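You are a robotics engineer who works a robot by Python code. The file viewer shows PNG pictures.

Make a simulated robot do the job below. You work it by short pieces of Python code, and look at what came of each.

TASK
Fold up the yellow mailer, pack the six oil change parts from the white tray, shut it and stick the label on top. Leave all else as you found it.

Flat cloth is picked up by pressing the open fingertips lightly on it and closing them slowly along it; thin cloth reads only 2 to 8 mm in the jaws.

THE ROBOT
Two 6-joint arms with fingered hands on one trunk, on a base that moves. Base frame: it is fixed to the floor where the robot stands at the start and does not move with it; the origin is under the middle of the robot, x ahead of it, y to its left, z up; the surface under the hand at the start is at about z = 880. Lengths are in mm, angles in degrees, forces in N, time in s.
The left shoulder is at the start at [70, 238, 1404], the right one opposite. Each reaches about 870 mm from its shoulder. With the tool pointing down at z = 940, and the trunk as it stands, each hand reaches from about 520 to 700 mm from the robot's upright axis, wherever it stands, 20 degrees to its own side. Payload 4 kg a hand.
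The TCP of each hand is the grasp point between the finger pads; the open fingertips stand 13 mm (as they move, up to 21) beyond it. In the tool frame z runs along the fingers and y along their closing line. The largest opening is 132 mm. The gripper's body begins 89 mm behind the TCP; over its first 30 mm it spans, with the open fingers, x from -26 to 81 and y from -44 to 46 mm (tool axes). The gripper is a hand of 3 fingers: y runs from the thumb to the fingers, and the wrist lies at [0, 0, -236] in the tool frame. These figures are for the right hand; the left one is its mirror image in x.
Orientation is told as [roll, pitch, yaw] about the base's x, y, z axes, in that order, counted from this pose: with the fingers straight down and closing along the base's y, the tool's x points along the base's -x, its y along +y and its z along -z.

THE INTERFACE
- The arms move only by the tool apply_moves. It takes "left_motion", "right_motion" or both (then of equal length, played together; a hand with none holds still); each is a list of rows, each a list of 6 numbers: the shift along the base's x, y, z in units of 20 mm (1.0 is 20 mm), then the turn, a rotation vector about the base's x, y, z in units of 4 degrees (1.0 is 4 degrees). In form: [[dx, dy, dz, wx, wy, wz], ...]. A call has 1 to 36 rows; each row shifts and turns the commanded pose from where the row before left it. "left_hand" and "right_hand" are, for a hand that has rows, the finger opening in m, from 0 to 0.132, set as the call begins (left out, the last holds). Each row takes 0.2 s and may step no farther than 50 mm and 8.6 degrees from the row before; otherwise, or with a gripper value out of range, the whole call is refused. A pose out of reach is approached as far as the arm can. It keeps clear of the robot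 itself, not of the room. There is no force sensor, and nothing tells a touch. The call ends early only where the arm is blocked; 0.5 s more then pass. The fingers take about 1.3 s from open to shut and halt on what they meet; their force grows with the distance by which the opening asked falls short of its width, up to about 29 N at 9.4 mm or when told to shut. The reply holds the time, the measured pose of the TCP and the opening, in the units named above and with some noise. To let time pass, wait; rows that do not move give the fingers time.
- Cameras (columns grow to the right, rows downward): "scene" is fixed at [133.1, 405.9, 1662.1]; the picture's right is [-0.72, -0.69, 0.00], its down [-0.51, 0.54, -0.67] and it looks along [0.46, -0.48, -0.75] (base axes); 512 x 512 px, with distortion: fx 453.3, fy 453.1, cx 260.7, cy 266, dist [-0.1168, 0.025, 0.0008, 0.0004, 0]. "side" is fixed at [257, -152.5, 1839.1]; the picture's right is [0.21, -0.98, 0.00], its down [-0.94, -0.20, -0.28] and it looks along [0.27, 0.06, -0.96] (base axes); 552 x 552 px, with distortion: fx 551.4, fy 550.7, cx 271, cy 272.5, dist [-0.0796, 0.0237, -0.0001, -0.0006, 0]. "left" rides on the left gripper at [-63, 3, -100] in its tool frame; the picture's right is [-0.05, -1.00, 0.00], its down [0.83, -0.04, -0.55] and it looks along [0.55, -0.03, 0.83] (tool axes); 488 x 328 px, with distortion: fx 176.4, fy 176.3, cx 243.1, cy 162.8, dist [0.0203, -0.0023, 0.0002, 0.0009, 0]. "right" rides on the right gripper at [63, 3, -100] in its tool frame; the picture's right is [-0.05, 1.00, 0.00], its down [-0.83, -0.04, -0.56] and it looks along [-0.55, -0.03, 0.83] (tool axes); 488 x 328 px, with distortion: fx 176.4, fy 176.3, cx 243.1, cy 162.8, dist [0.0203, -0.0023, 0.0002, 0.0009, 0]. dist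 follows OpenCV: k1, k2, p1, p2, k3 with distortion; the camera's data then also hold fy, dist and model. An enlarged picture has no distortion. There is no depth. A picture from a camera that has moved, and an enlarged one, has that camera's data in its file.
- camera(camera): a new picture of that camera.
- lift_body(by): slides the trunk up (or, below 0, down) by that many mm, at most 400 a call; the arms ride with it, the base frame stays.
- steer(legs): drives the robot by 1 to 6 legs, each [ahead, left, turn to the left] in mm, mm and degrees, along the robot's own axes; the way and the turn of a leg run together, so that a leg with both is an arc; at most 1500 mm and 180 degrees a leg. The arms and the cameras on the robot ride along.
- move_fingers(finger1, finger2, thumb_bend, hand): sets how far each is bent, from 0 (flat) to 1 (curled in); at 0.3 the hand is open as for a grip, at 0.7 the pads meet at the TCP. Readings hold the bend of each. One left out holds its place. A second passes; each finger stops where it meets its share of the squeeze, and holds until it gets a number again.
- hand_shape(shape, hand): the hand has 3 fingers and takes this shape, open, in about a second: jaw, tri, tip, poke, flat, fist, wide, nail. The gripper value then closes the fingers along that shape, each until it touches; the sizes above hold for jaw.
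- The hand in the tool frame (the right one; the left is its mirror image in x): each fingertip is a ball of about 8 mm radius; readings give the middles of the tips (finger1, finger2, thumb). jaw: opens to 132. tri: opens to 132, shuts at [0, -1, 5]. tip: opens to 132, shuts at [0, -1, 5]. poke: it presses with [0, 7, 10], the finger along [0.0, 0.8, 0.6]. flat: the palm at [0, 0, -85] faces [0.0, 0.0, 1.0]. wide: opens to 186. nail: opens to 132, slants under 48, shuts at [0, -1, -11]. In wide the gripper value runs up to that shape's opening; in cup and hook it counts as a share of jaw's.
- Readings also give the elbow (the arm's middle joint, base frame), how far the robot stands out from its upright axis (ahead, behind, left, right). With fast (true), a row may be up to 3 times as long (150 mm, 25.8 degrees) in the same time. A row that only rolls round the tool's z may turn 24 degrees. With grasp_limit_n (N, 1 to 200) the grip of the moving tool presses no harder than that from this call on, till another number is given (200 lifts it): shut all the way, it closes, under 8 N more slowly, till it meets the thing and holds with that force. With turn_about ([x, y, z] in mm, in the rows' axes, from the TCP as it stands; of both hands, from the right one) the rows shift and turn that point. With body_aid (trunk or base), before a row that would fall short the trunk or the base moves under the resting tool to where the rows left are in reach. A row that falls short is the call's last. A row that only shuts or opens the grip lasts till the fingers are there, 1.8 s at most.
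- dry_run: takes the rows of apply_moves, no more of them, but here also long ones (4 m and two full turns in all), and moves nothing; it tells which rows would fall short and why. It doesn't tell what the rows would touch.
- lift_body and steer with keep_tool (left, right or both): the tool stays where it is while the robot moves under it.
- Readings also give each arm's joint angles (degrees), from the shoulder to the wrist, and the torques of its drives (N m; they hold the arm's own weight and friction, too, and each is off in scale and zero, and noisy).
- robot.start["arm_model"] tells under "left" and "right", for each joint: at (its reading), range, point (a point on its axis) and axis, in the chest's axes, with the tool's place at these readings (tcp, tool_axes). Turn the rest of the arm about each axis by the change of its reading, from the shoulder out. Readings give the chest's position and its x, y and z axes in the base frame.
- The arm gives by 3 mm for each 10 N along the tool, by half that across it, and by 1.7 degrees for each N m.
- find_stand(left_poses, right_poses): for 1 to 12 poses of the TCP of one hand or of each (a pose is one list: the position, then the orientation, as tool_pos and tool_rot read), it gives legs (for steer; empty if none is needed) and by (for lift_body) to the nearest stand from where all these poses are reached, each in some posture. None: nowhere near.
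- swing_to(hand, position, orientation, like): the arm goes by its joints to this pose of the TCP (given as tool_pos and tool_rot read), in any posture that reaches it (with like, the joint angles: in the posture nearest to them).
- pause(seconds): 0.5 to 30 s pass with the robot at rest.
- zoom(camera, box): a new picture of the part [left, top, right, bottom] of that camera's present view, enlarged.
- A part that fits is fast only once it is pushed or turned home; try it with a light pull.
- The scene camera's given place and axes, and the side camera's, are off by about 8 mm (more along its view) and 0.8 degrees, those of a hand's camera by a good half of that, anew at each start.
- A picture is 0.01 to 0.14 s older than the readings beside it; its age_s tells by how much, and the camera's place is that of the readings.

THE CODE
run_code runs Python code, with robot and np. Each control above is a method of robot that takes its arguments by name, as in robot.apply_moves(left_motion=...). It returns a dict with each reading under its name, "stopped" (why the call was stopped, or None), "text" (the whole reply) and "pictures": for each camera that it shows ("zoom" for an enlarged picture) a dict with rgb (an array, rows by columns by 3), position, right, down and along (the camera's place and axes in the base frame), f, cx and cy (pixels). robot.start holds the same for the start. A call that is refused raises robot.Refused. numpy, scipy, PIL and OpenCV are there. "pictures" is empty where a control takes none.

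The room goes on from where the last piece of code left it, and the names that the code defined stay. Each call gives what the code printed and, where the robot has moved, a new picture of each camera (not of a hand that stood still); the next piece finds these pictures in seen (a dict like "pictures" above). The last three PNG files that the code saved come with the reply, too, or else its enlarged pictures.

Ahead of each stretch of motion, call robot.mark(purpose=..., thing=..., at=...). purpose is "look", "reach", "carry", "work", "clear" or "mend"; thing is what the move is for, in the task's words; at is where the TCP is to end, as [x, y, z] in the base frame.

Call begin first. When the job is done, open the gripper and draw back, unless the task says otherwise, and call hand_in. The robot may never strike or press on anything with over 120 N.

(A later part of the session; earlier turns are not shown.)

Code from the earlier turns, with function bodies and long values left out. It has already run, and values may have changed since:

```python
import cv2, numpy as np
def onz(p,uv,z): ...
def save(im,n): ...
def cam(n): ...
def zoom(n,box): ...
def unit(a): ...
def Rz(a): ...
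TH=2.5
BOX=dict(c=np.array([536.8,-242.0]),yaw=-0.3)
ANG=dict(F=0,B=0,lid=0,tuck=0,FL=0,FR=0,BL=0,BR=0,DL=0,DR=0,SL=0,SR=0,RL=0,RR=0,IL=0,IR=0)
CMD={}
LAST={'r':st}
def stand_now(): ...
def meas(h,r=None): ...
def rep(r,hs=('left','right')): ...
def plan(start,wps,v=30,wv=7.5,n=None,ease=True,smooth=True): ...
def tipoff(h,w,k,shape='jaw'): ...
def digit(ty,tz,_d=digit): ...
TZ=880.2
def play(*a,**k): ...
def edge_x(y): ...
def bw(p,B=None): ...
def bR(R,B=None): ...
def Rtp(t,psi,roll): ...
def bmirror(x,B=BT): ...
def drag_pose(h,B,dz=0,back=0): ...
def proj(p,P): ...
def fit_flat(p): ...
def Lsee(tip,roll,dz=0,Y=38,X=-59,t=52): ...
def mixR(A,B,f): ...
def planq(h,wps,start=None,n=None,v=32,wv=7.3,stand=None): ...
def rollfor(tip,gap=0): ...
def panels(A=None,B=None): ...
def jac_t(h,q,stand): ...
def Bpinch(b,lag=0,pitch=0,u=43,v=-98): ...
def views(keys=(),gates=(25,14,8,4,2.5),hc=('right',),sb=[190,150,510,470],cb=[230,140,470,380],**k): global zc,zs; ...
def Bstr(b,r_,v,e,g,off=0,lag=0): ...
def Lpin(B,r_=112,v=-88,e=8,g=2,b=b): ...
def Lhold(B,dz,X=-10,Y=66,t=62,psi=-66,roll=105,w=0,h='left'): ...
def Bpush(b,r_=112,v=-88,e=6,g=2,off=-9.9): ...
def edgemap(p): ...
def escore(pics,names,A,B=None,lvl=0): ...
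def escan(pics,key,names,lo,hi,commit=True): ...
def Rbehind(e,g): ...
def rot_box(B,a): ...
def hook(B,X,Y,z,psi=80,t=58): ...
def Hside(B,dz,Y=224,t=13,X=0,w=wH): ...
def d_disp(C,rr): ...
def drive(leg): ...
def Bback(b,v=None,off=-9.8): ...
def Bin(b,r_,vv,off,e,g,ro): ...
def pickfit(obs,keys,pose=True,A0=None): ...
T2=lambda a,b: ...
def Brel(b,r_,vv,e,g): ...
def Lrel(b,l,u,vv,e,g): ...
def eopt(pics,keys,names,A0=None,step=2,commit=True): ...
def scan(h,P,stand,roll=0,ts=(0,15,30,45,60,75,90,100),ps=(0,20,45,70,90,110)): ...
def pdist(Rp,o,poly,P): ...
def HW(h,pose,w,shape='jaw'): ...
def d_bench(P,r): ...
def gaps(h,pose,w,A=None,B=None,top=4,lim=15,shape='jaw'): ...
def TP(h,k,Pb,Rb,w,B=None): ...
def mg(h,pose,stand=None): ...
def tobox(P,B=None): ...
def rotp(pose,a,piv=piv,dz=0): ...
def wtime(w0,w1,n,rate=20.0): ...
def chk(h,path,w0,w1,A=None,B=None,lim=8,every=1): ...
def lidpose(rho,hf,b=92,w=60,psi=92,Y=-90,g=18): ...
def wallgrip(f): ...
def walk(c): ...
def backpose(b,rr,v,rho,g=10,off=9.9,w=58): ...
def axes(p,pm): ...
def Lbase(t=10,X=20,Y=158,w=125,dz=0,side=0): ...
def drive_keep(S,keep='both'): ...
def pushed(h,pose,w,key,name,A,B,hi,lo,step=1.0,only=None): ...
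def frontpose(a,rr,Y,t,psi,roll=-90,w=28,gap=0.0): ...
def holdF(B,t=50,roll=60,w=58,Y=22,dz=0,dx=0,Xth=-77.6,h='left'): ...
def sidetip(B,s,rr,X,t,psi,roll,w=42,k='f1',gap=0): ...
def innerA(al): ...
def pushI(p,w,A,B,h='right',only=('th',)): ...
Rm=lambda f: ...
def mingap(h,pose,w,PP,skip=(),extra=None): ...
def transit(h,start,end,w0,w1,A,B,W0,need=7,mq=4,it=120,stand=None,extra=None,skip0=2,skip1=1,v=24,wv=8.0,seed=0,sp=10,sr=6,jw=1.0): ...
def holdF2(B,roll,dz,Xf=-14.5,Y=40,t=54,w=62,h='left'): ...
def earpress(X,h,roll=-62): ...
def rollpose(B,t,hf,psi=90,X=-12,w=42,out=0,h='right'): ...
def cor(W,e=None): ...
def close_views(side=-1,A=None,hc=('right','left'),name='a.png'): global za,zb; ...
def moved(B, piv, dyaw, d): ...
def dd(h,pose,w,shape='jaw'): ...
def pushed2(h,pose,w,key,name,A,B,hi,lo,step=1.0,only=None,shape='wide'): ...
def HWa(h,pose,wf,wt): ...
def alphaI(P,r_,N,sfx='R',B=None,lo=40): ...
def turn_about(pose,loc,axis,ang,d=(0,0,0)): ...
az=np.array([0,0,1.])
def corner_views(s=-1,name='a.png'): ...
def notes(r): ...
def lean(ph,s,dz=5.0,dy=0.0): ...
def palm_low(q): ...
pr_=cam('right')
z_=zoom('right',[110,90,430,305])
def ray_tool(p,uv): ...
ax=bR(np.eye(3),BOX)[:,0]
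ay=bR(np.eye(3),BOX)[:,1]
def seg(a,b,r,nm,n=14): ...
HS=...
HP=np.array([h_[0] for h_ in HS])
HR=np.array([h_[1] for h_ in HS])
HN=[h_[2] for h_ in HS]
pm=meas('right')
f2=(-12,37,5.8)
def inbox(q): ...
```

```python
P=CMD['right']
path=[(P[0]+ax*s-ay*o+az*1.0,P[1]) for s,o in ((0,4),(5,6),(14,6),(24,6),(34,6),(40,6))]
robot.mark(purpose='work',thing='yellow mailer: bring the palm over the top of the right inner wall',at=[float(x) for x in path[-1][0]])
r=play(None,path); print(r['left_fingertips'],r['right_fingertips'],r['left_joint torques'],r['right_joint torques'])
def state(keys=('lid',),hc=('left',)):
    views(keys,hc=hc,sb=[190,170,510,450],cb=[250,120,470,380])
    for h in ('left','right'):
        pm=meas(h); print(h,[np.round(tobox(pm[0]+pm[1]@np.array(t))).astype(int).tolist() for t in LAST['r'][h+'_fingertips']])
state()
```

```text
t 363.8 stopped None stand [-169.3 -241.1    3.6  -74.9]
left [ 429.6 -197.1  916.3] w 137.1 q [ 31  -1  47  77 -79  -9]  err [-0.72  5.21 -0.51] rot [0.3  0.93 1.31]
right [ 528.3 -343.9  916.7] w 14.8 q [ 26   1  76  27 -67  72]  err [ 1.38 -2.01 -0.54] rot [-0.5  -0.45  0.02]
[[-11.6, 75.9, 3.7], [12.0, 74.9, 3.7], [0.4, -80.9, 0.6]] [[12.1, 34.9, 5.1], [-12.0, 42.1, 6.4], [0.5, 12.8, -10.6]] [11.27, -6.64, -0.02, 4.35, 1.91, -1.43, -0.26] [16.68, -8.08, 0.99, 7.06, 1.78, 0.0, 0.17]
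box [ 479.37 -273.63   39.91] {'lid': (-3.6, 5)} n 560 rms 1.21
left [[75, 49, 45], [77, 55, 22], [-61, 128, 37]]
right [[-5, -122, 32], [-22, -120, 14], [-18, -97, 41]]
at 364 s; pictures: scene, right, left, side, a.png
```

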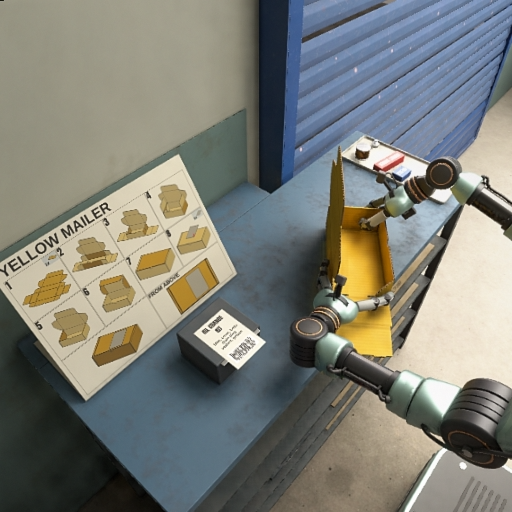

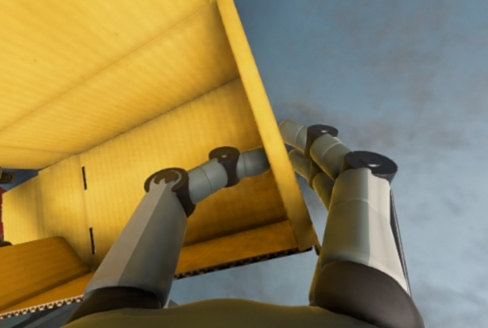

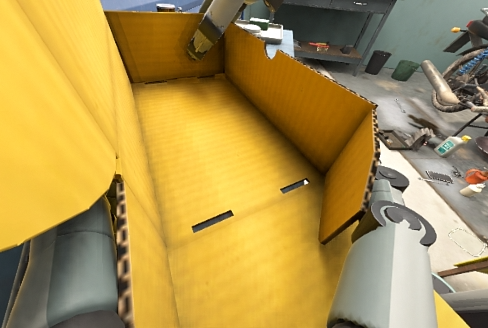

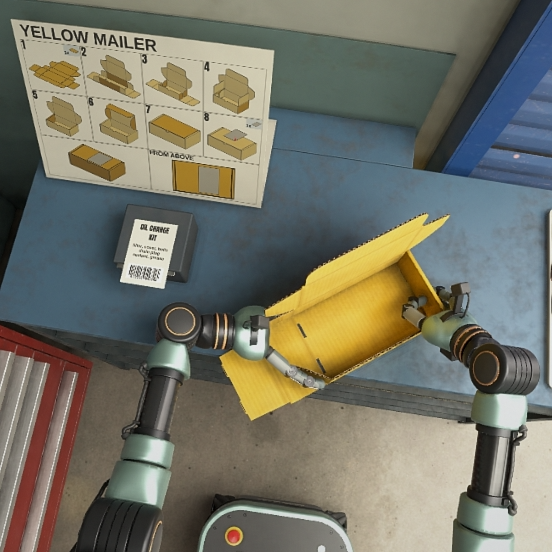

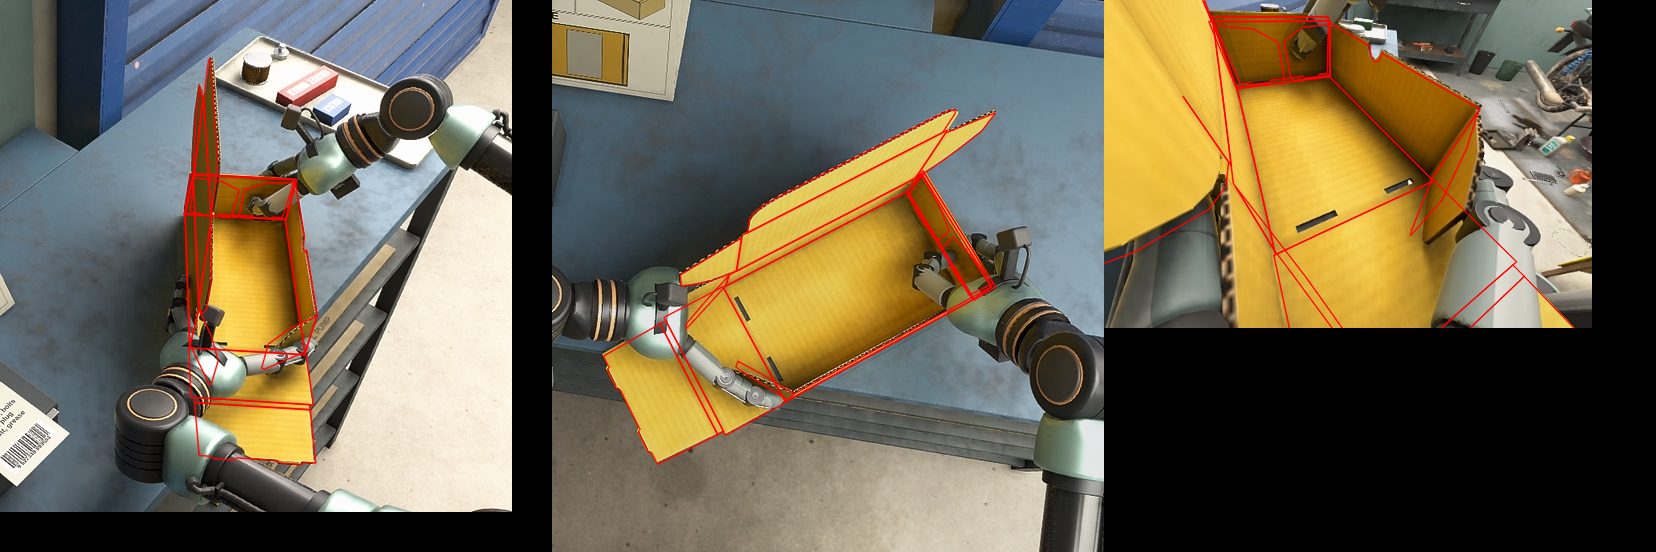

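```python
ax=bR(np.eye(3),BOX)[:,0]; ay=bR(np.eye(3),BOX)[:,1]
pm=meas('left'); print(np.round(tobox(pm[0]),1),np.round(Rz(-BOX['yaw'])@pm[1],2))
def SLpress(t,w,Y=134,dz=0,X=0,B=None):
    B=B or BOX; best=None
    for ro in np.arange(70,110,0.25):
        Rb=Rtp(t,-90,ro); a=Rb@tipoff('left',w,'f2'); b=Rb@tipoff('left',w,'th'); e=abs(a[2]-b[2])
        if best is None or e<best[0]: best=(e,Rb,a,b,ro)
    _,Rb,a,b,ro=best
    return (bw(np.array([X,Y,TH+8.3+dz])-(a+b)/2,B),bR(Rb,B))
A9={**ANG,'F':86,'B':88,'BL':50,'FL':50}
for t in (50,58,65):
  for w in (92,75):
    p=SLpress(t,w); tp=[tobox(p[0]+p[1]@tipoff('left',w,k)) for k in ('f1','f2','th')]
    print(t,w,mg('left',p),np.round(tp).tolist(),'in from edge',[round(float(bw(x)[0]-edge_x(bw(x)[1]))) for x in tp],pushed('left',p,w,'BL','BL',A9,BOX,100,0,only=('f','palm')),pushed('left',p,w,'FL','FL',A9,BOX,100,0,only=('th','palm')),[g for g in gaps('left',p,w,A9,BOX,8,12) if g[1] not in('BL','FL')])
```

```text
[10.9 90.6 36.1] [[ 0.1   0.88 -0.46]
 [ 0.23 -0.47 -0.85]
 [-0.97 -0.01 -0.25]]
50 92 (-2, [8, -10, 93, 31, -71, 26]) [[52.0, 119.0, 29.0], [55.0, 134.0, 11.0], [-55.0, 134.0, 11.0]] in from edge [69, 62, -26] (97.0, 'f1tip', 14, -27) (50.0, 'thtip', 24, 8) [(-0.4, 'SL', 'f2tip', 20, -54), (2.1, 'bench', 'f2tip'), (7.3, 'B', 'f1tip', 27, 118)]
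50 75 (-2, [8, -10, 93, 31, -71, 25]) [[43.0, 119.0, 29.0], [46.0, 134.0, 11.0], [-46.0, 134.0, 11.0]] in from edge [62, 55, -19] (94.0, 'f1tip', 23, -26) (60.0, 'thtip', 29, 8) [(-0.4, 'SL', 'thtip', 20, 46), (2.1, 'bench', 'f2tip')]
58 92 (5, [5, -7, 91, 42, -64, 21]) [[52.0, 121.0, 31.0], [55.0, 134.0, 11.0], [-55.0, 134.0, 11.0]] in from edge [67, 62, -26] (87.0, 'f1tip', 15, -29) (50.0, 'thtip', 24, 8) [(-0.4, 'SL', 'f2tip', 20, -54), (2.1, 'bench', 'f2tip'), (8.7, 'B', 'f1tip', 29, 121)]
58 75 (5, [5, -7, 91, 42, -64, 20]) [[43.0, 121.0, 31.0], [46.0, 134.0, 11.0], [-46.0, 134.0, 11.0]] in from edge [60, 55, -19] (88.0, 'f1tip', 24, -28) (60.0, 'thtip', 29, 8) [(-0.4, 'SL', 'thtip', 20, 46), (2.1, 'bench', 'f2tip')]
65 92 (11, [4, -5, 89, 54, -59, 14]) [[52.0, 124.0, 32.0], [55.0, 134.0, 11.0], [-55.0, 134.0, 11.0]] in from edge [66, 62, -26] (78.0, 'f1tip', 17, -30) (50.0, 'thtip', 24, 8) [(-0.4, 'SL', 'f2tip', 20, -54), (2.1, 'bench', 'f2tip'), (10.3, 'B', 'f1tip', 30, 123)]
65 75 (11, [4, -5, 89, 54, -59, 13]) [[43.0, 124.0, 32.0], [46.0, 134.0, 11.0], [-46.0, 134.0, 11.0]] in from edge [59, 55, -19] (82.0, 'f1tip', 25, -30) (60.0, 'thtip', 29, 8) [(-0.5, 'SL', 'thtip', 20, 46), (2.2, 'bench', 'f2tip')]
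at 364 s; pictures: none, as the robot has not moved
```

```python
B3={'c':np.array([446.,-283.]),'yaw':12.}
Ae={**ANG,'F':84,'B':84,'BL':0,'FL':0}
for w in (60,45):
  print(w,np.round(np.array(digit(w/2+8.5,4.8)),1).tolist())
  for t in (72,):
    for Y in (140,125,110,95,85,75,68,60):
        p=SLpress(t,w,Y,0,0,B3)
        print('  ',t,Y,mg('left',p),pushed('left',p,w,'BL','BL',Ae,B3,180,0,only=('f','palm')),pushed('left',p,w,'FL','FL',Ae,B3,180,0,only=('th','palm')),[g for g in gaps('left',p,w,Ae,B3,10,8) if g[1] not in('BL','FL','base','SL','bench')])
```

```text
60 [[33.0, -100.0], [53.0, -46.3], [52.7, -14.9], [38.5, 4.8]]
   72 140 (16, [30, 5, 47, 77, -81, -19]) (71.0, 'f1tip', 39, -28) (58.0, 'thtip', 39, 6) []
   72 125 (15, [30, 3, 47, 76, -80, -19]) (94.0, 'f1tip', 33, -28) (81.0, 'thtip', 30, 6) []
   72 110 (15, [31, 1, 46, 75, -79, -19]) (119.0, 'f1tip', 33, -28) (111.0, 'thtip', 26, 6) []
   72 95 (14, [32, 0, 45, 74, -78, -19]) (137.0, 'f1tip', 40, -28) (136.0, 'thtip', 31, 6) [(3.8, 'F', 'th', 12, -114), (3.9, 'B', 'f2', 16, 113)]
   72 85 (13, [32, -1, 44, 73, -77, -19]) (159.0, 'f2', 12, -16) (158.0, 'th', 11, 12) [(3.3, 'F', 'th', 12, -104), (3.7, 'B', 'f2', 16, 103)]
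   72 75 (13, [32, -2, 44, 73, -77, -19]) (168.0, 'f2', 20, -16) (169.0, 'th', 18, 12) [(3.3, 'F', 'th', 12, -94), (3.7, 'B', 'f2', 16, 93)]
   72 68 (12, [33, -3, 43, 72, -76, -19]) (171.0, 'f2', 26, -16) (172.0, 'th', 25, 12) [(3.3, 'F', 'th', 12, -87), (3.6, 'B', 'f2', 25, 115)]
   72 60 (11, [33, -3, 42, 72, -75, -20]) (173.0, 'f2', 34, -16) (174.0, 'th', 32, 12) [(2.3, 'F', 'th', 21, -109), (2.7, 'B', 'f2', 25, 107)]
45 [[33.0, -100.0], [49.3, -45.1], [46.7, -13.8], [31.0, 4.8]]
   72 140 (16, [30, 5, 47, 77, -81, -21]) (74.0, 'f1tip', 47, -27) (63.0, 'thtip', 45, 5) [(7.8, 'RL', 'th', -9, 48)]
   72 125 (15, [30, 3, 47, 76, -80, -21]) (93.0, 'f1tip', 42, -27) (83.0, 'thtip', 37, 5) []
   72 110 (15, [31, 1, 46, 75, -79, -21]) (113.0, 'f1tip', 42, -27) (107.0, 'thtip', 34, 5) []
   72 95 (14, [31, 0, 45, 74, -78, -21]) (130.0, 'f1tip', 47, -27) (128.0, 'thtip', 37, 5) []
   72 85 (13, [32, -1, 45, 73, -77, -21]) (142.0, 'f2', 20, -16) (140.0, 'th', 18, 10) []
   72 75 (13, [32, -2, 44, 73, -77, -21]) (155.0, 'f2', 26, -16) (154.0, 'th', 24, 10) []
   72 68 (12, [33, -3, 43, 72, -76, -22]) (160.0, 'f2', 31, -16) (160.0, 'th', 29, 10) [(6.8, 'F', 'th', 19, -116), (6.9, 'B', 'f2', 26, 114)]
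   72 60 (11, [33, -3, 42, 72, -75, -22]) (164.0, 'f2', 38, -16) (164.0, 'th', 36, 10) [(5.9, 'F', 'th', 19, -108), (6.6, 'B', 'f2', 26, 106)]
at 364 s; pictures: none, as the robot has not moved
```

```python
P=CMD['right']; pm=meas('right'); pin=(0,22,0)
pw=pm[0]+pm[1]@np.array(pin); pb=tobox(pw); eR=np.array([1.5,3.0,0])-(pm[0]-P[0])*[1,1,0]
fs=[0.0,0.03,0.12,0.26,0.42,0.58,0.74,0.88,0.97,1.0]
Q=CMD['left']; zl=Q[1][:,2]*[1,1,0]
pr=[];pl_=[]
for i,f in enumerate(fs):
    Bi={'c':BOX['c']+(B3['c']-BOX['c'])*f,'yaw':BOX['yaw']+(B3['yaw']-BOX['yaw'])*f}
    pr.append(turn_about(P,pin,az,-12*f,bw(pb,Bi)-pw-eR*min(1,(i+1)/2)))
    pl_.append((Q[0]-unit(zl)*min(16,6*(i+1))+az*min(3,i),Q[1]))
    print(np.round(tobox(pl_[-1][0],Bi)),mg('right',pr[-1])[0],end='; ')
robot.mark(purpose='mend',thing='yellow mailer: turn it back square',at=[float(x) for x in pr[-1][0]])
r=play(pl_,pr,lw=150); print(r['left_fingertips'],r['right_fingertips'],r['left_joint torques'],r['right_joint torques'])
BOX.update(B3); ANG.update(BL=25,FL=35)
state()
```

```text
[11. 91. 37.] 24; [14. 96. 38.] 24; [14. 99. 39.] 24; [12. 99. 40.] 24; [ 9. 98. 40.] 24; [ 7. 98. 40.] 24; [ 5. 98. 40.] 24; [ 3. 98. 40.] 23; [ 2. 98. 40.] 23; [ 2. 98. 40.] 23; t 366.5 stopped None stand [-169.3 -241.1    3.6  -74.9]
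left [ 425.2 -187.5  919.2] w 138.9 q [ 32   0  46  78 -81 -10]  err [-2.15 -0.91 -0.61] rot [-0.06  0.76 -0.3 ]
right [ 448.7 -368.8  918.1] w 14.9 q [  9   0 100  18 -69  86]  err [-0.25  2.66  0.86] rot [-0.19 -0.44  0.53]
[[-13.0, 75.9, 2.7], [11.8, 76.3, 3.8], [0.4, -80.9, 0.6]] [[11.5, 34.2, 4.6], [-11.5, 38.7, 5.9], [0.1, 10.6, -8.9]] [10.99, 0.34, -0.59, 5.32, 1.39, 0.12, 0.07] [12.91, -1.11, 0.97, 6.24, 0.35, 0.74, 0.13]
box [ 443.   -282.82   14.13] {'lid': (-6.1, 10)} n 554 rms 1.1
left [[82, 86, 50], [82, 91, 26], [-75, 102, 40]]
right [[-4, -119, 33], [-21, -119, 16], [-21, -97, 42]]
at 367 s; pictures: scene, right, left, side, a.png
```

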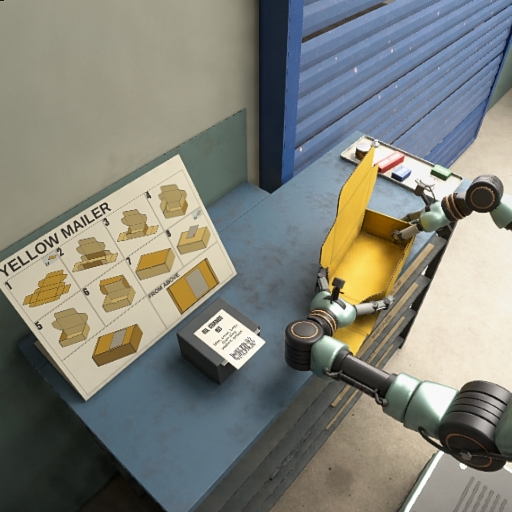

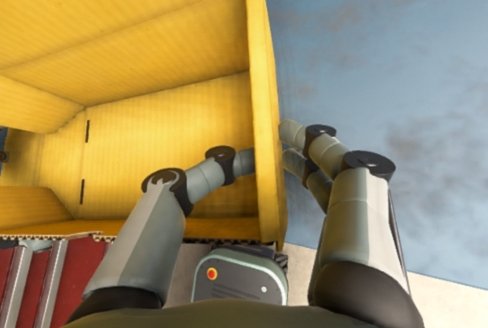

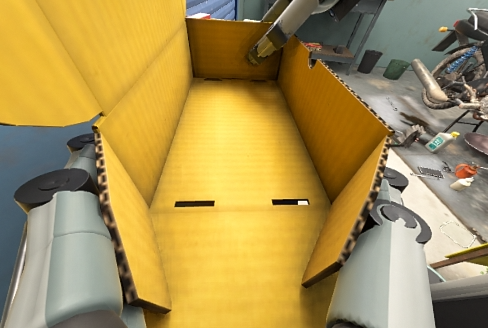

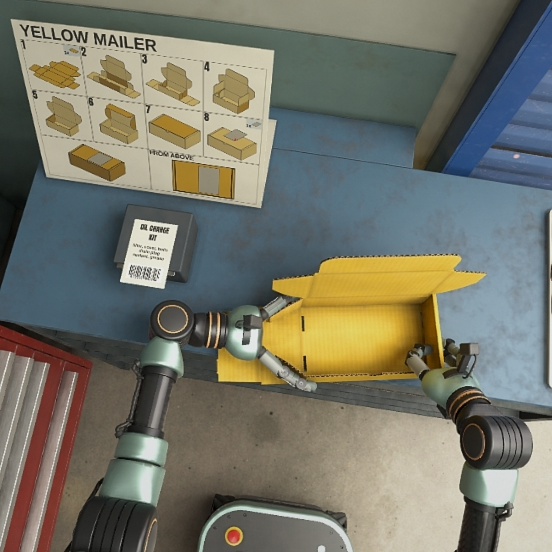

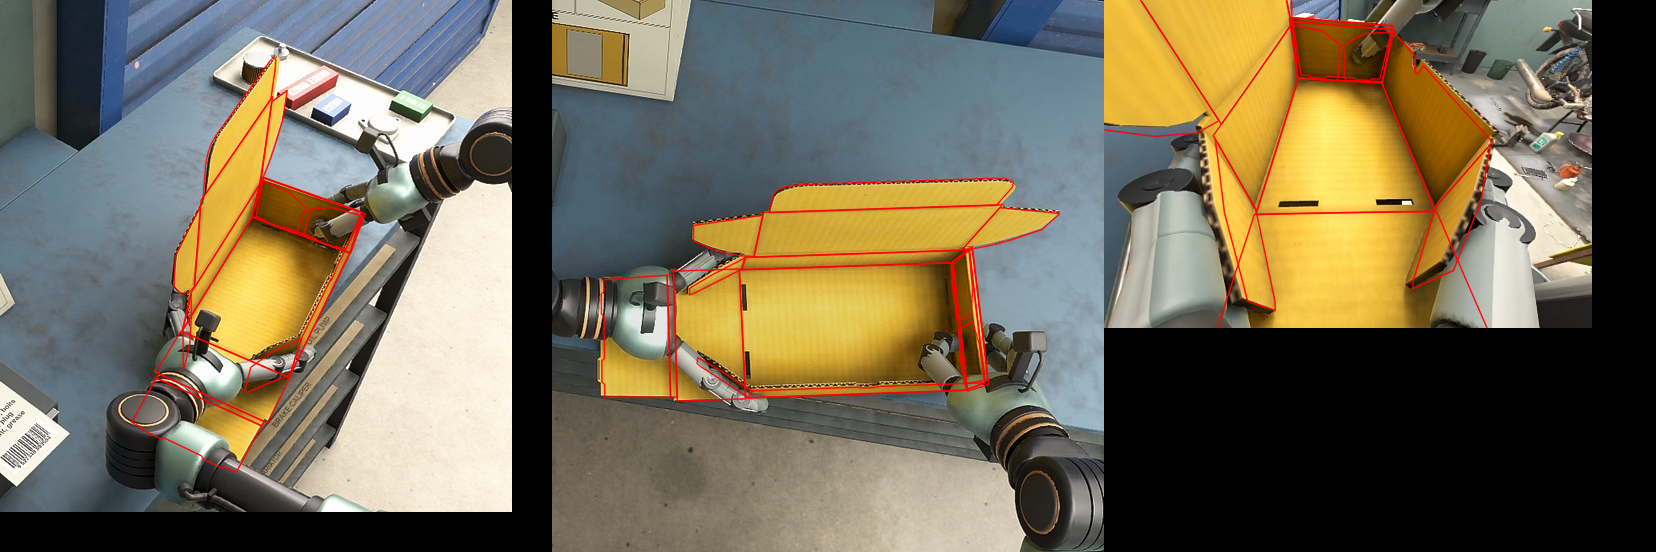

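```python
p=SLpress(72,45,137,12); print(np.round(tobox(p[0])),mg('left',p),gaps('left',p,165,{**ANG,'BL':8,'FL':33,'F':84,'B':84},BOX,6,10,'wide'))
eL=np.array([1.3,-0.6,0.2])
path=[CMD['left']]+plan(CMD['left'],cor([p],eL),v=14)
robot.mark(purpose='reach',thing='yellow mailer: the two left ears',at=[float(x) for x in path[-1][0]])
r=play(path,None,lw=170); print(r['left_fingertips'],r['right_fingertips'])
ANG.update(BL=8,FL=30,F=85,B=86)
state(('B',))
corner_views(name='b.png')
```

```text
[ -1. 140.  30.] (26, [25, 4, 58, 77, -80, -16]) [(3.8, 'BL', 'f1', 54, -66)]
t 369.2 stopped None stand [-169.3 -241.1    3.6  -74.3]
left [ 406.9 -147.5  910.3] w 169.0 q [ 24   4  59  76 -81 -14]  err [-2.17  0.68  0.02] rot [-0.09  1.08 -0.4 ]
right [ 448.5 -368.4  918.1] w 14.2 q [  9   0 100  18 -69  86]  err [-0.45  3.06  0.86] rot [ 0.04 -0.34  0.32]
[[-12.5, 92.0, -7.0], [12.1, 92.9, -7.4], [-0.2, -93.4, -8.9]] [[12.9, 32.9, 4.9], [-11.5, 38.7, 5.9], [-0.3, 10.8, -10.4]]
box [ 435.02 -283.42   19.24] {'B': (92.2, 0)} n 515 rms 1.0
left [[106, 126, 59], [112, 134, 36], [-72, 160, 18]]
right [[-6, -119, 34], [-24, -118, 16], [-24, -96, 42]]
at 369 s; pictures: scene, left, side, a.png, b.png
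```

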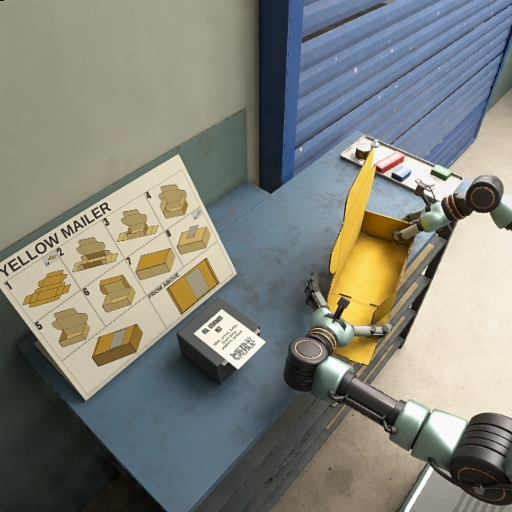

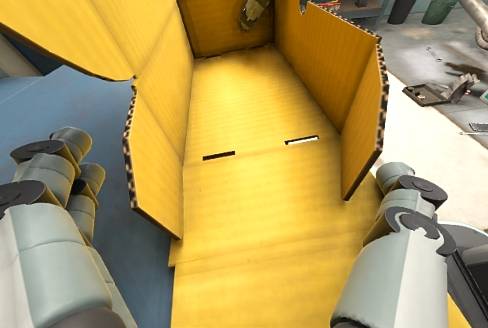

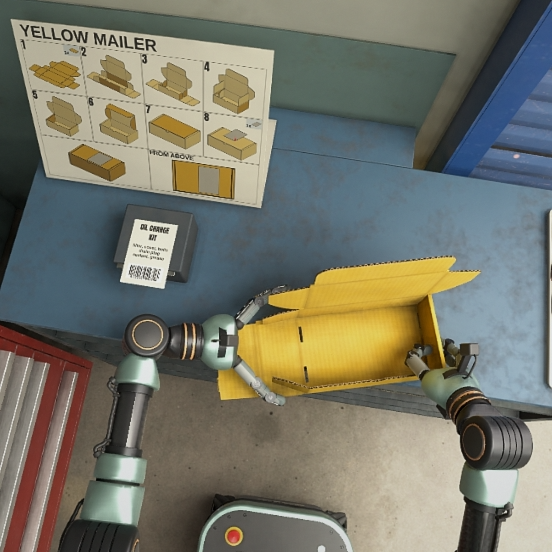

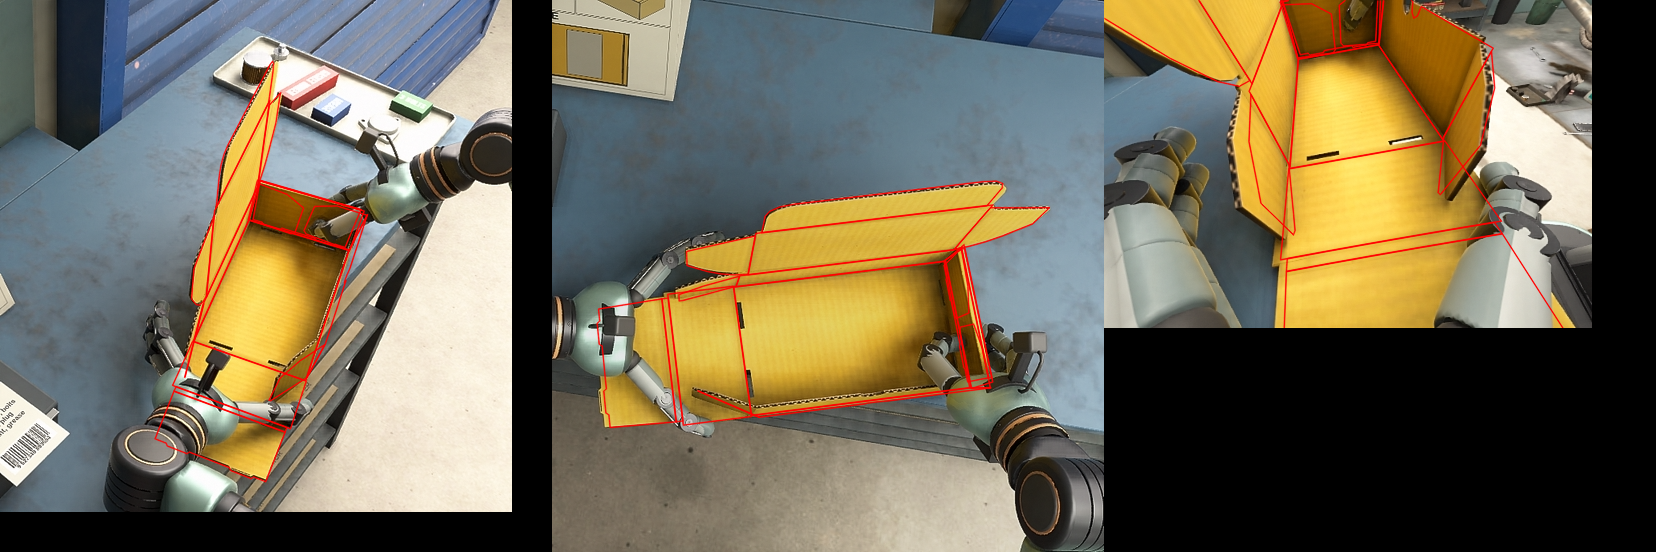

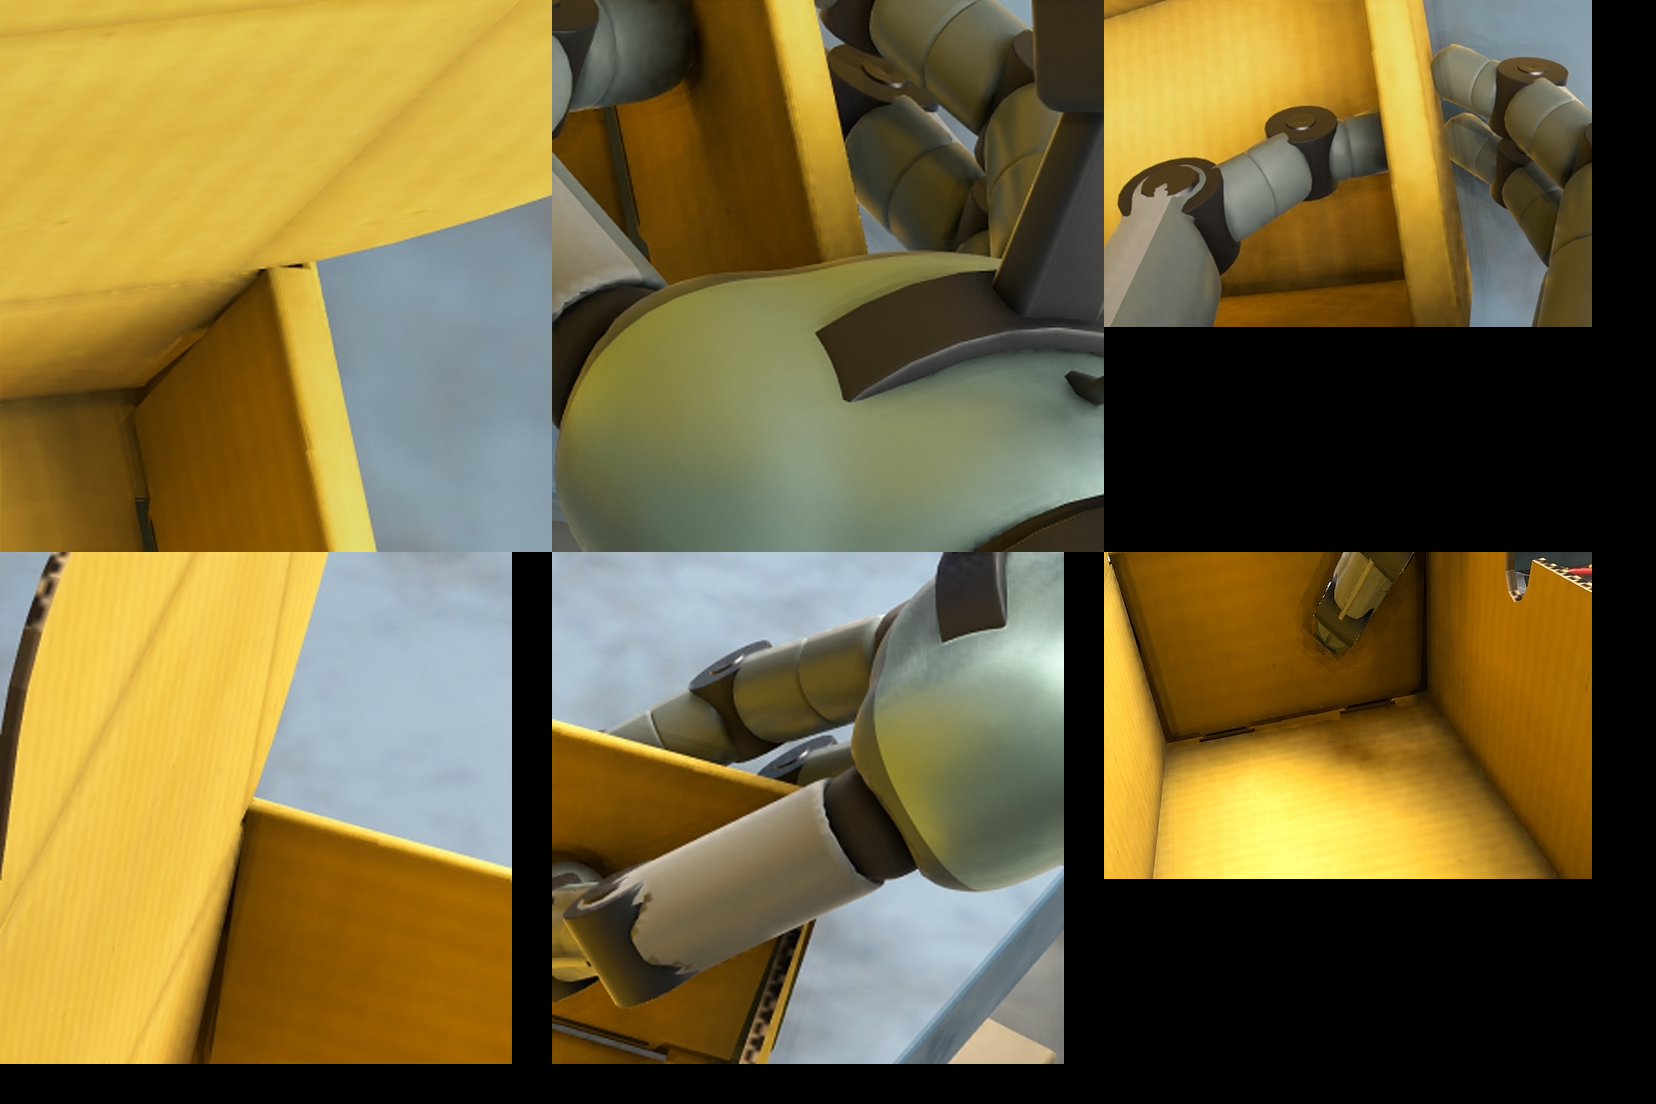

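```python
robot.mark(purpose='work',thing='yellow mailer: fold the two left ears in',at=[float(x) for x in CMD['left'][0]])
r=play([CMD['left']],None,lw=55); print(r['left_fingertips'],r['right_fingertips'])
ANG.update(BL=70,FL=65,F=91,B=92); BOX.update(c=np.array([442.,-283.]),yaw=15.)
state()
```

```text
t 370.7 stopped None stand [-169.3 -241.1    3.6  -74.3]
left [ 407.1 -147.6  910.5] w 115.0 q [ 24   4  59  76 -81 -14]  err [-1.97  0.58  0.22] rot [-0.09  1.08 -0.4 ]
right [ 448.6 -368.3  918.2] w 14.4 q [  9   0 100  18 -69  86]  err [-0.35  3.16  0.96] rot [ 0.04 -0.34  0.32]
[[-12.4, 68.8, 4.5], [12.0, 50.8, 3.8], [0.3, -80.5, 1.1]] [[12.9, 32.9, 4.9], [-11.5, 38.7, 5.9], [-0.3, 10.8, -10.4]]
box [ 431.33 -283.32   20.48] {'lid': (-6.3, 3)} n 383 rms 1.14
left [[88, 116, 52], [76, 127, 26], [-53, 149, 17]]
right [[-5, -120, 34], [-23, -119, 16], [-22, -97, 43]]
at 372 s; pictures: scene, left, side, a.png
```

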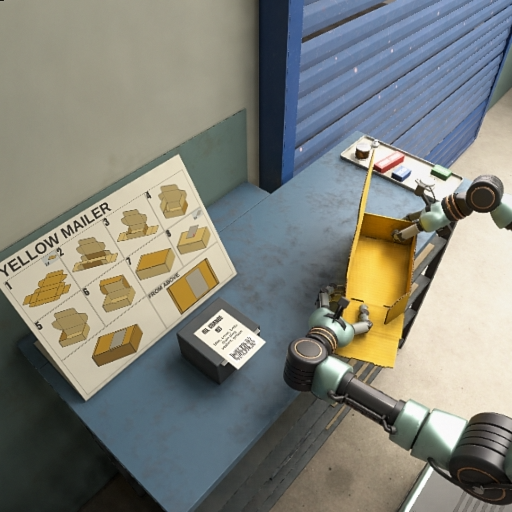

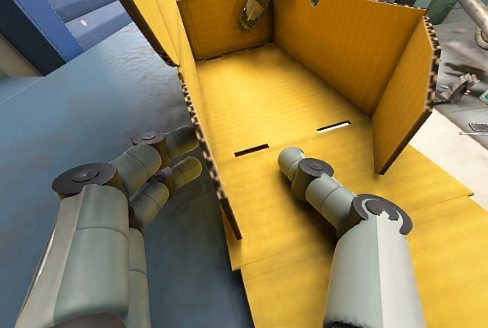

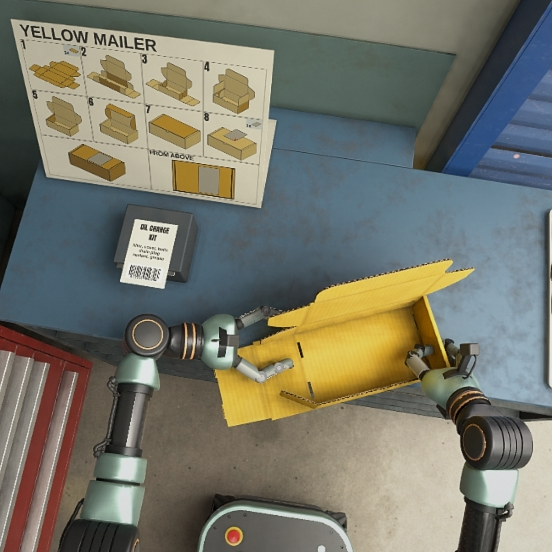

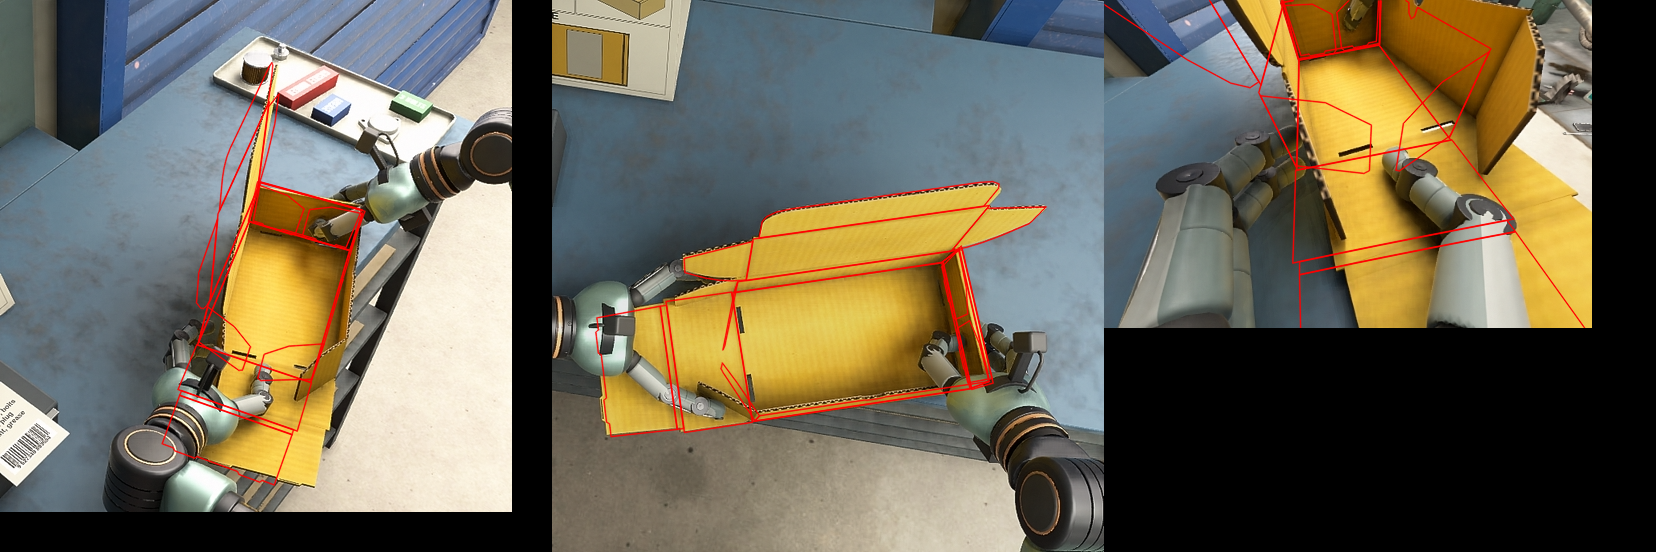

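```python
r=robot.pause(seconds=0.5); rep(r); print(r['left_fingertips'],r['right_fingertips'])
BOX.update(c=np.array([418.,-290.]),yaw=28.); ANG.update(BL=2,FL=35)
state(('lid',))
print([round(float(edge_x(bw((X,Y,0))[1])-bw((X,Y,0))[0])) for X,Y in ((0,0),(0,60),(0,113),(40,60),(-40,60),(-66,-113))])
```

```text
t 372.4 stopped None stand [-169.3 -241.1    3.6  -74.3]
left [ 407.  -147.6  910.5] w 55.0 q [ 24   4  59  76 -81 -14]  err [-2.07  0.58  0.22] rot [-0.19  1.1  -0.4 ]
right [ 450.3 -367.2  918. ] w 13.7 q [  9   0 100  19 -69  86]  err [1.35 4.26 0.76] rot [ 0.12 -0.44  0.39]
[[-12.2, 34.6, 5.4], [11.6, 36.1, 4.7], [-0.4, -36.8, 3.7]] [[12.9, 32.9, 4.9], [-12.1, 38.6, 5.7], [-0.3, 10.8, -10.4]]
box [ 421.57 -288.19   26.04] {'lid': (-5.8, 11)} n 554 rms 1.17
left [[78, 115, 46], [85, 122, 24], [13, 139, 24]]
right [[-4, -119, 34], [-22, -116, 16], [-19, -94, 42]]
[-40, -16, 4, -53, 21, -23]
at 372 s; pictures: scene, side, a.png
```

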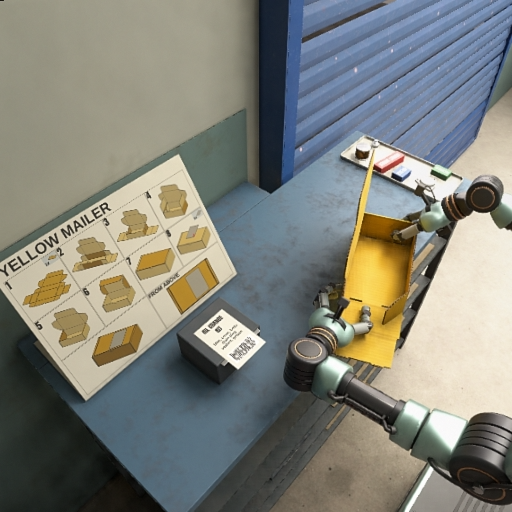

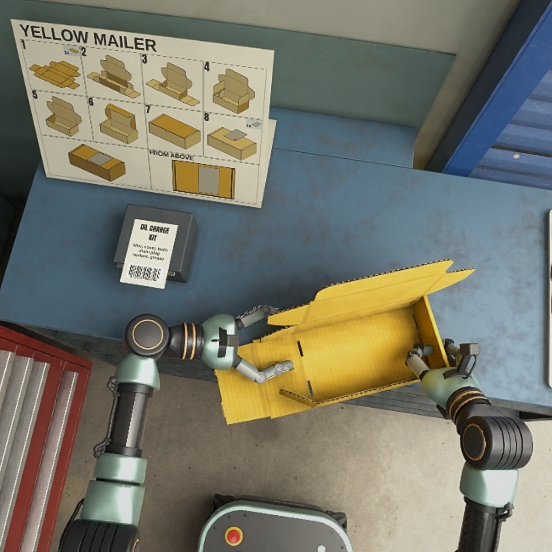

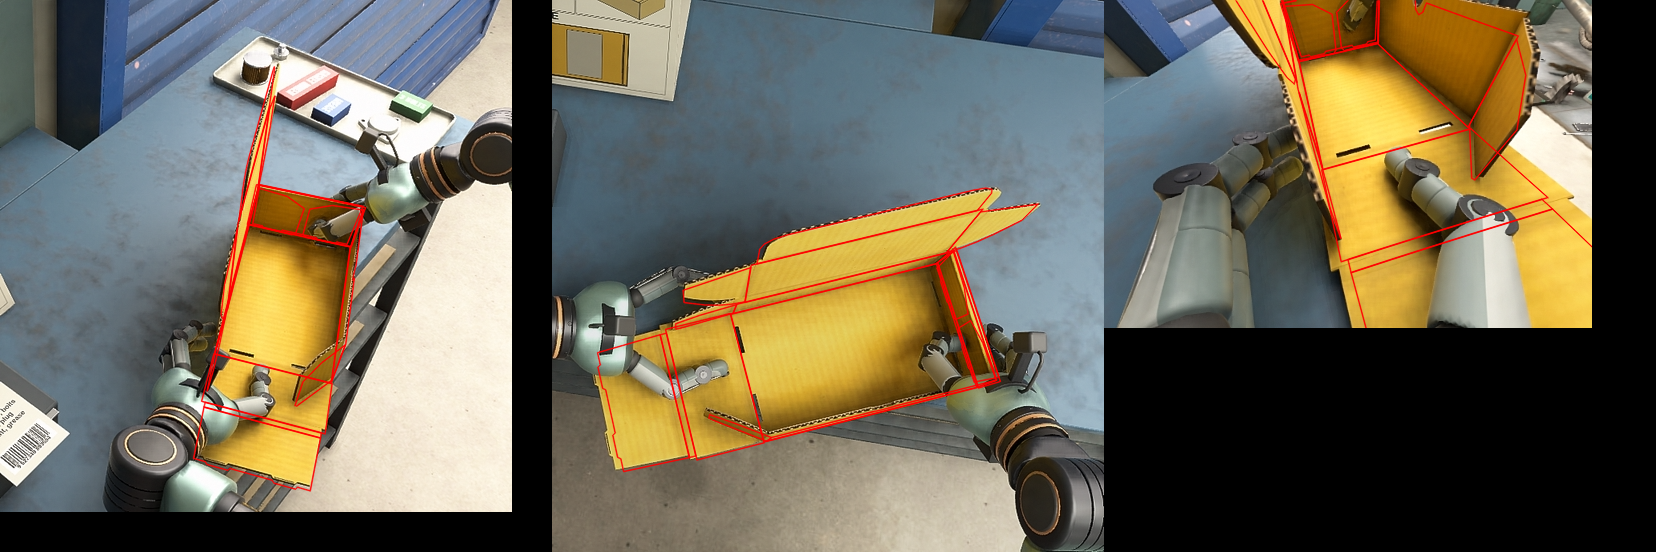

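```python
import itertools
pm=meas('right'); print(np.round(pm[1],2),stand_now())
res=[]
for byaw,cx in ((26,421.6),(16,440)):
  Bq,mq=moved(BOX,(-15,-108,0),byaw-BOX['yaw'],(0,0))
  for ry in (0,12):
    pr_=turn_about(CMD['right'],(0,22,0),az,ry)
    for t,psi in itertools.product((70,80),(-90,-105,-120)):
        pl=TP('left',None,(15,-106,95),Rtp(t,psi,90),0,Bq)
        best=None
        for dx,dy,hd in itertools.product((0,40,80),range(-200,1,25),(3.6,-8,-20)):
            S=(-169.3+dx,-241.1+dy-np.sin(np.radians(hd-3.6))*0,hd,-75)
            a=mg('left',pl,S); b=mg('right',pr_,S)
            m=min(a[0] if a else -50,b[0] if b else -50)
            if best is None or m>best[0]: best=(m,S,a,b)
        print(byaw,ry,t,psi,best)
```

```text
[[ 0.77  0.21  0.6 ]
 [ 0.   -0.94  0.34]
 [ 0.64 -0.26 -0.73]] (-169.3, -241.1, 3.6, -74.29999999999995)
26 0 70 -90 (-10, (-169.3, np.float64(-316.1), 3.6, -75), (-9, [30, -16, 61, 53, -63, 13]), (-10, [11, -13, 96, 6, -68, 84]))
26 0 70 -105 (3, (-169.3, np.float64(-266.1), 3.6, -75), (3, [49, -16, 27, 63, -65, -5]), (11, [10, -4, 98, 14, -69, 86]))
26 0 70 -120 (-4, (-129.3, np.float64(-291.1), 3.6, -75), (-1, [58, -13, 11, 66, -78, -17]), (-4, [3, -11, 105, 9, -70, 84]))
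26 0 80 -90 (-10, (-169.3, np.float64(-316.1), 3.6, -75), (-4, [29, -14, 55, 69, -59, 0]), (-10, [11, -13, 96, 6, -68, 84]))
26 0 80 -105 (-1, (-169.3, np.float64(-291.1), 3.6, -75), (-1, [54, -12, 11, 81, -67, -22]), (0, [10, -9, 97, 10, -69, 85]))
26 0 80 -120 (3, (-89.30000000000001, np.float64(-266.1), 3.6, -75), (3, [44, -15, 30, 71, -82, -14]), (5, [-4, -7, 114, 12, -72, 84]))
26 12 70 -90 (-4, (-169.3, np.float64(-241.1), -8, -75), (-4, [24, -13, 71, 50, -57, 21]), (-1, [20, -10, 83, 22, -74, 64]))
26 12 70 -105 (5, (-169.3, np.float64(-291.1), 3.6, -75), (5, [47, -14, 32, 63, -69, -3]), (13, [13, -3, 95, 23, -73, 75]))
26 12 70 -120 (0, (-129.3, np.float64(-316.1), 3.6, -75), (0, [59, -11, 11, 66, -80, -18]), (0, [6, -9, 103, 17, -74, 73]))
26 12 80 -90 (-1, (-169.3, np.float64(-241.1), -8, -75), (0, [23, -11, 66, 68, -52, 7]), (-1, [20, -10, 83, 22, -74, 64]))
26 12 80 -105 (0, (-169.3, np.float64(-316.1), 3.6, -75), (0, [55, -10, 11, 82, -70, -22]), (3, [13, -8, 94, 18, -72, 74]))
26 12 80 -120 (6, (-89.30000000000001, np.float64(-291.1), 3.6, -75), (6, [42, -13, 34, 71, -85, -12]), (9, [-1, -6, 111, 21, -76, 74]))
16 0 70 -90 (0, (-169.3, np.float64(-291.1), 3.6, -75), (0, [41, -15, 42, 59, -66, 3]), (0, [10, -9, 97, 10, -69, 85]))
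16 0 70 -105 (2, (-129.3, np.float64(-266.1), 3.6, -75), (2, [50, -16, 26, 62, -74, -8]), (9, [3, -6, 106, 13, -71, 85]))
16 0 70 -120 (-5, (-89.30000000000001, np.float64(-266.1), 3.6, -75), (-5, [58, -16, 11, 62, -84, -19]), (5, [-4, -7, 114, 12, -72, 84]))
16 0 80 -90 (2, (-169.3, np.float64(-266.1), 3.6, -75), (2, [46, -16, 25, 77, -61, -14]), (11, [10, -4, 98, 14, -69, 86]))
16 0 80 -105 (-4, (-129.3, np.float64(-291.1), 3.6, -75), (-2, [55, -12, 11, 77, -76, -22]), (-4, [3, -11, 105, 9, -70, 84]))
16 0 80 -120 (-12, (-89.30000000000001, np.float64(-291.1), 3.6, -75), (-12, [55, -13, 11, 71, -90, -23]), (-10, [-4, -14, 113, 7, -71, 81]))
16 12 70 -90 (3, (-169.3, np.float64(-316.1), 3.6, -75), (4, [40, -13, 45, 60, -68, 3]), (3, [13, -8, 94, 18, -72, 74]))
16 12 70 -105 (5, (-129.3, np.float64(-291.1), 3.6, -75), (5, [47, -14, 32, 62, -78, -6]), (12, [6, -4, 103, 22, -75, 75]))
16 12 70 -120 (-3, (-89.30000000000001, np.float64(-291.1), 3.6, -75), (-3, [58, -14, 11, 62, -86, -19]), (9, [-1, -6, 111, 21, -76, 74]))
16 12 80 -90 (4, (-169.3, np.float64(-291.1), 3.6, -75), (4, [43, -14, 31, 76, -64, -11]), (13, [13, -3, 95, 23, -73, 75]))
16 12 80 -105 (0, (-89.30000000000001, np.float64(-291.1), 3.6, -75), (0, [35, -14, 45, 70, -82, -7]), (9, [-1, -6, 111, 21, -76, 74]))
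16 12 80 -120 (-7, (-89.30000000000001, np.float64(-241.1), -8, -75), (4, [45, -6, 31, 76, -88, -14]), (-7, [6, -12, 102, 20, -80, 63]))
at 372 s; pictures: none, as the robot has not moved
```

```python
pin=(0,22,0); P=CMD['right']; pw=P[0]+P[1]@np.array(pin); pb=tobox(meas('right')[0]+meas('right')[1]@np.array(pin)); print(np.round(pb,1))
res=[]
for byaw in (4,10,16,20):
  best=None
  for cx in (420,435,450,465):
    for cy in range(-300,-190,10):
      Bq={'c':np.array([cx,cy],float),'yaw':byaw}
      pr_=turn_about(P,pin,az,byaw-19,bw(pb,Bq)-pw); b=mg('right',pr_)
      for t,psi in itertools.product((62,70,78),(-90,-84)):
        pl=TP('left',None,(18,-100,96),Rtp(t,psi,90),0,Bq); a=mg('left',pl)
        m=min(a[0] if a else -50,b[0] if b else -50)
        if best is None or m>best[0]: best=(m,cx,cy,t,psi,a,b)
  print(byaw,best)
```

```text
[ -13.7 -104.3   32.1]
4 (0, 450, -290, 70, -84, (0, [55, -19, 15, 65, -61, -10]), (4, [7, -7, 102, 1, -66, 100]))
10 (1, 465, -270, 70, -84, (1, [52, -17, 22, 64, -58, -5]), (4, [12, -7, 95, 6, -66, 94]))
16 (3, 465, -250, 78, -84, (3, [45, -15, 28, 74, -56, -10]), (3, [15, -7, 92, 9, -67, 89]))
20 (4, 465, -240, 70, -90, (4, [48, -15, 30, 63, -59, -1]), (5, [17, -7, 89, 12, -67, 85]))
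at 372 s; pictures: none, as the robot has not moved
```

```python
B4={'c':np.array([482.,-312.]),'yaw':13.}
A4={**ANG,'BL':5,'FL':35}
for t in (45,52,60):
  for Y in (196,):
    p=SLpress(t,100,Y,0,0,B4); tp=[p[0]+p[1]@tipoff('left',100,k) for k in ('f2','th')]
    print(t,mg('left',p),'in from edge',[round(float(x[0]-edge_x(x[1]))) for x in tp],dd('left',p,100),gaps('left',p,100,A4,B4,6,25))
pr_=turn_about(P,pin,az,-8,bw(pb,B4)-pw); print(mg('right',pr_),mg('right',(pr_[0]+bR(np.eye(3),B4)[:,0]*55,pr_[1])))
```

```text
45 (23, [33, 1, 60, 45, -86, 3]) in from edge [123, 7] 67.1 [(-2.0, 'BL', 'f1tip', 69, -26), (-0.5, 'IL', 'f2tip', 6, -58), (1.6, 'RL', 'f2tip', 13, -58), (2.0, 'bench', 'f2tip'), (6.4, 'SL', 'thtip', 82, 58)]
52 (25, [33, 3, 57, 54, -84, -1]) in from edge [123, 7] 48.2 [(-0.5, 'IL', 'f2tip', 6, -58), (-0.0, 'BL', 'f1tip', 71, -28), (1.6, 'RL', 'f2tip', 13, -58), (2.0, 'bench', 'f2tip'), (6.4, 'SL', 'thtip', 82, 58)]
60 (19, [33, 5, 51, 65, -82, -8]) in from edge [123, 7] 29.5 [(-0.5, 'IL', 'f2tip', 6, -58), (1.6, 'RL', 'f2tip', 13, -58), (2.0, 'bench', 'f2tip'), (2.5, 'BL', 'f1tip', 73, -30), (6.4, 'SL', 'f2tip', 82, -58)]
(24, [15, 1, 91, 14, -65, 94]) (22, [25, 0, 77, 13, -61, 93])
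at 372 s; pictures: none, as the robot has not moved
```

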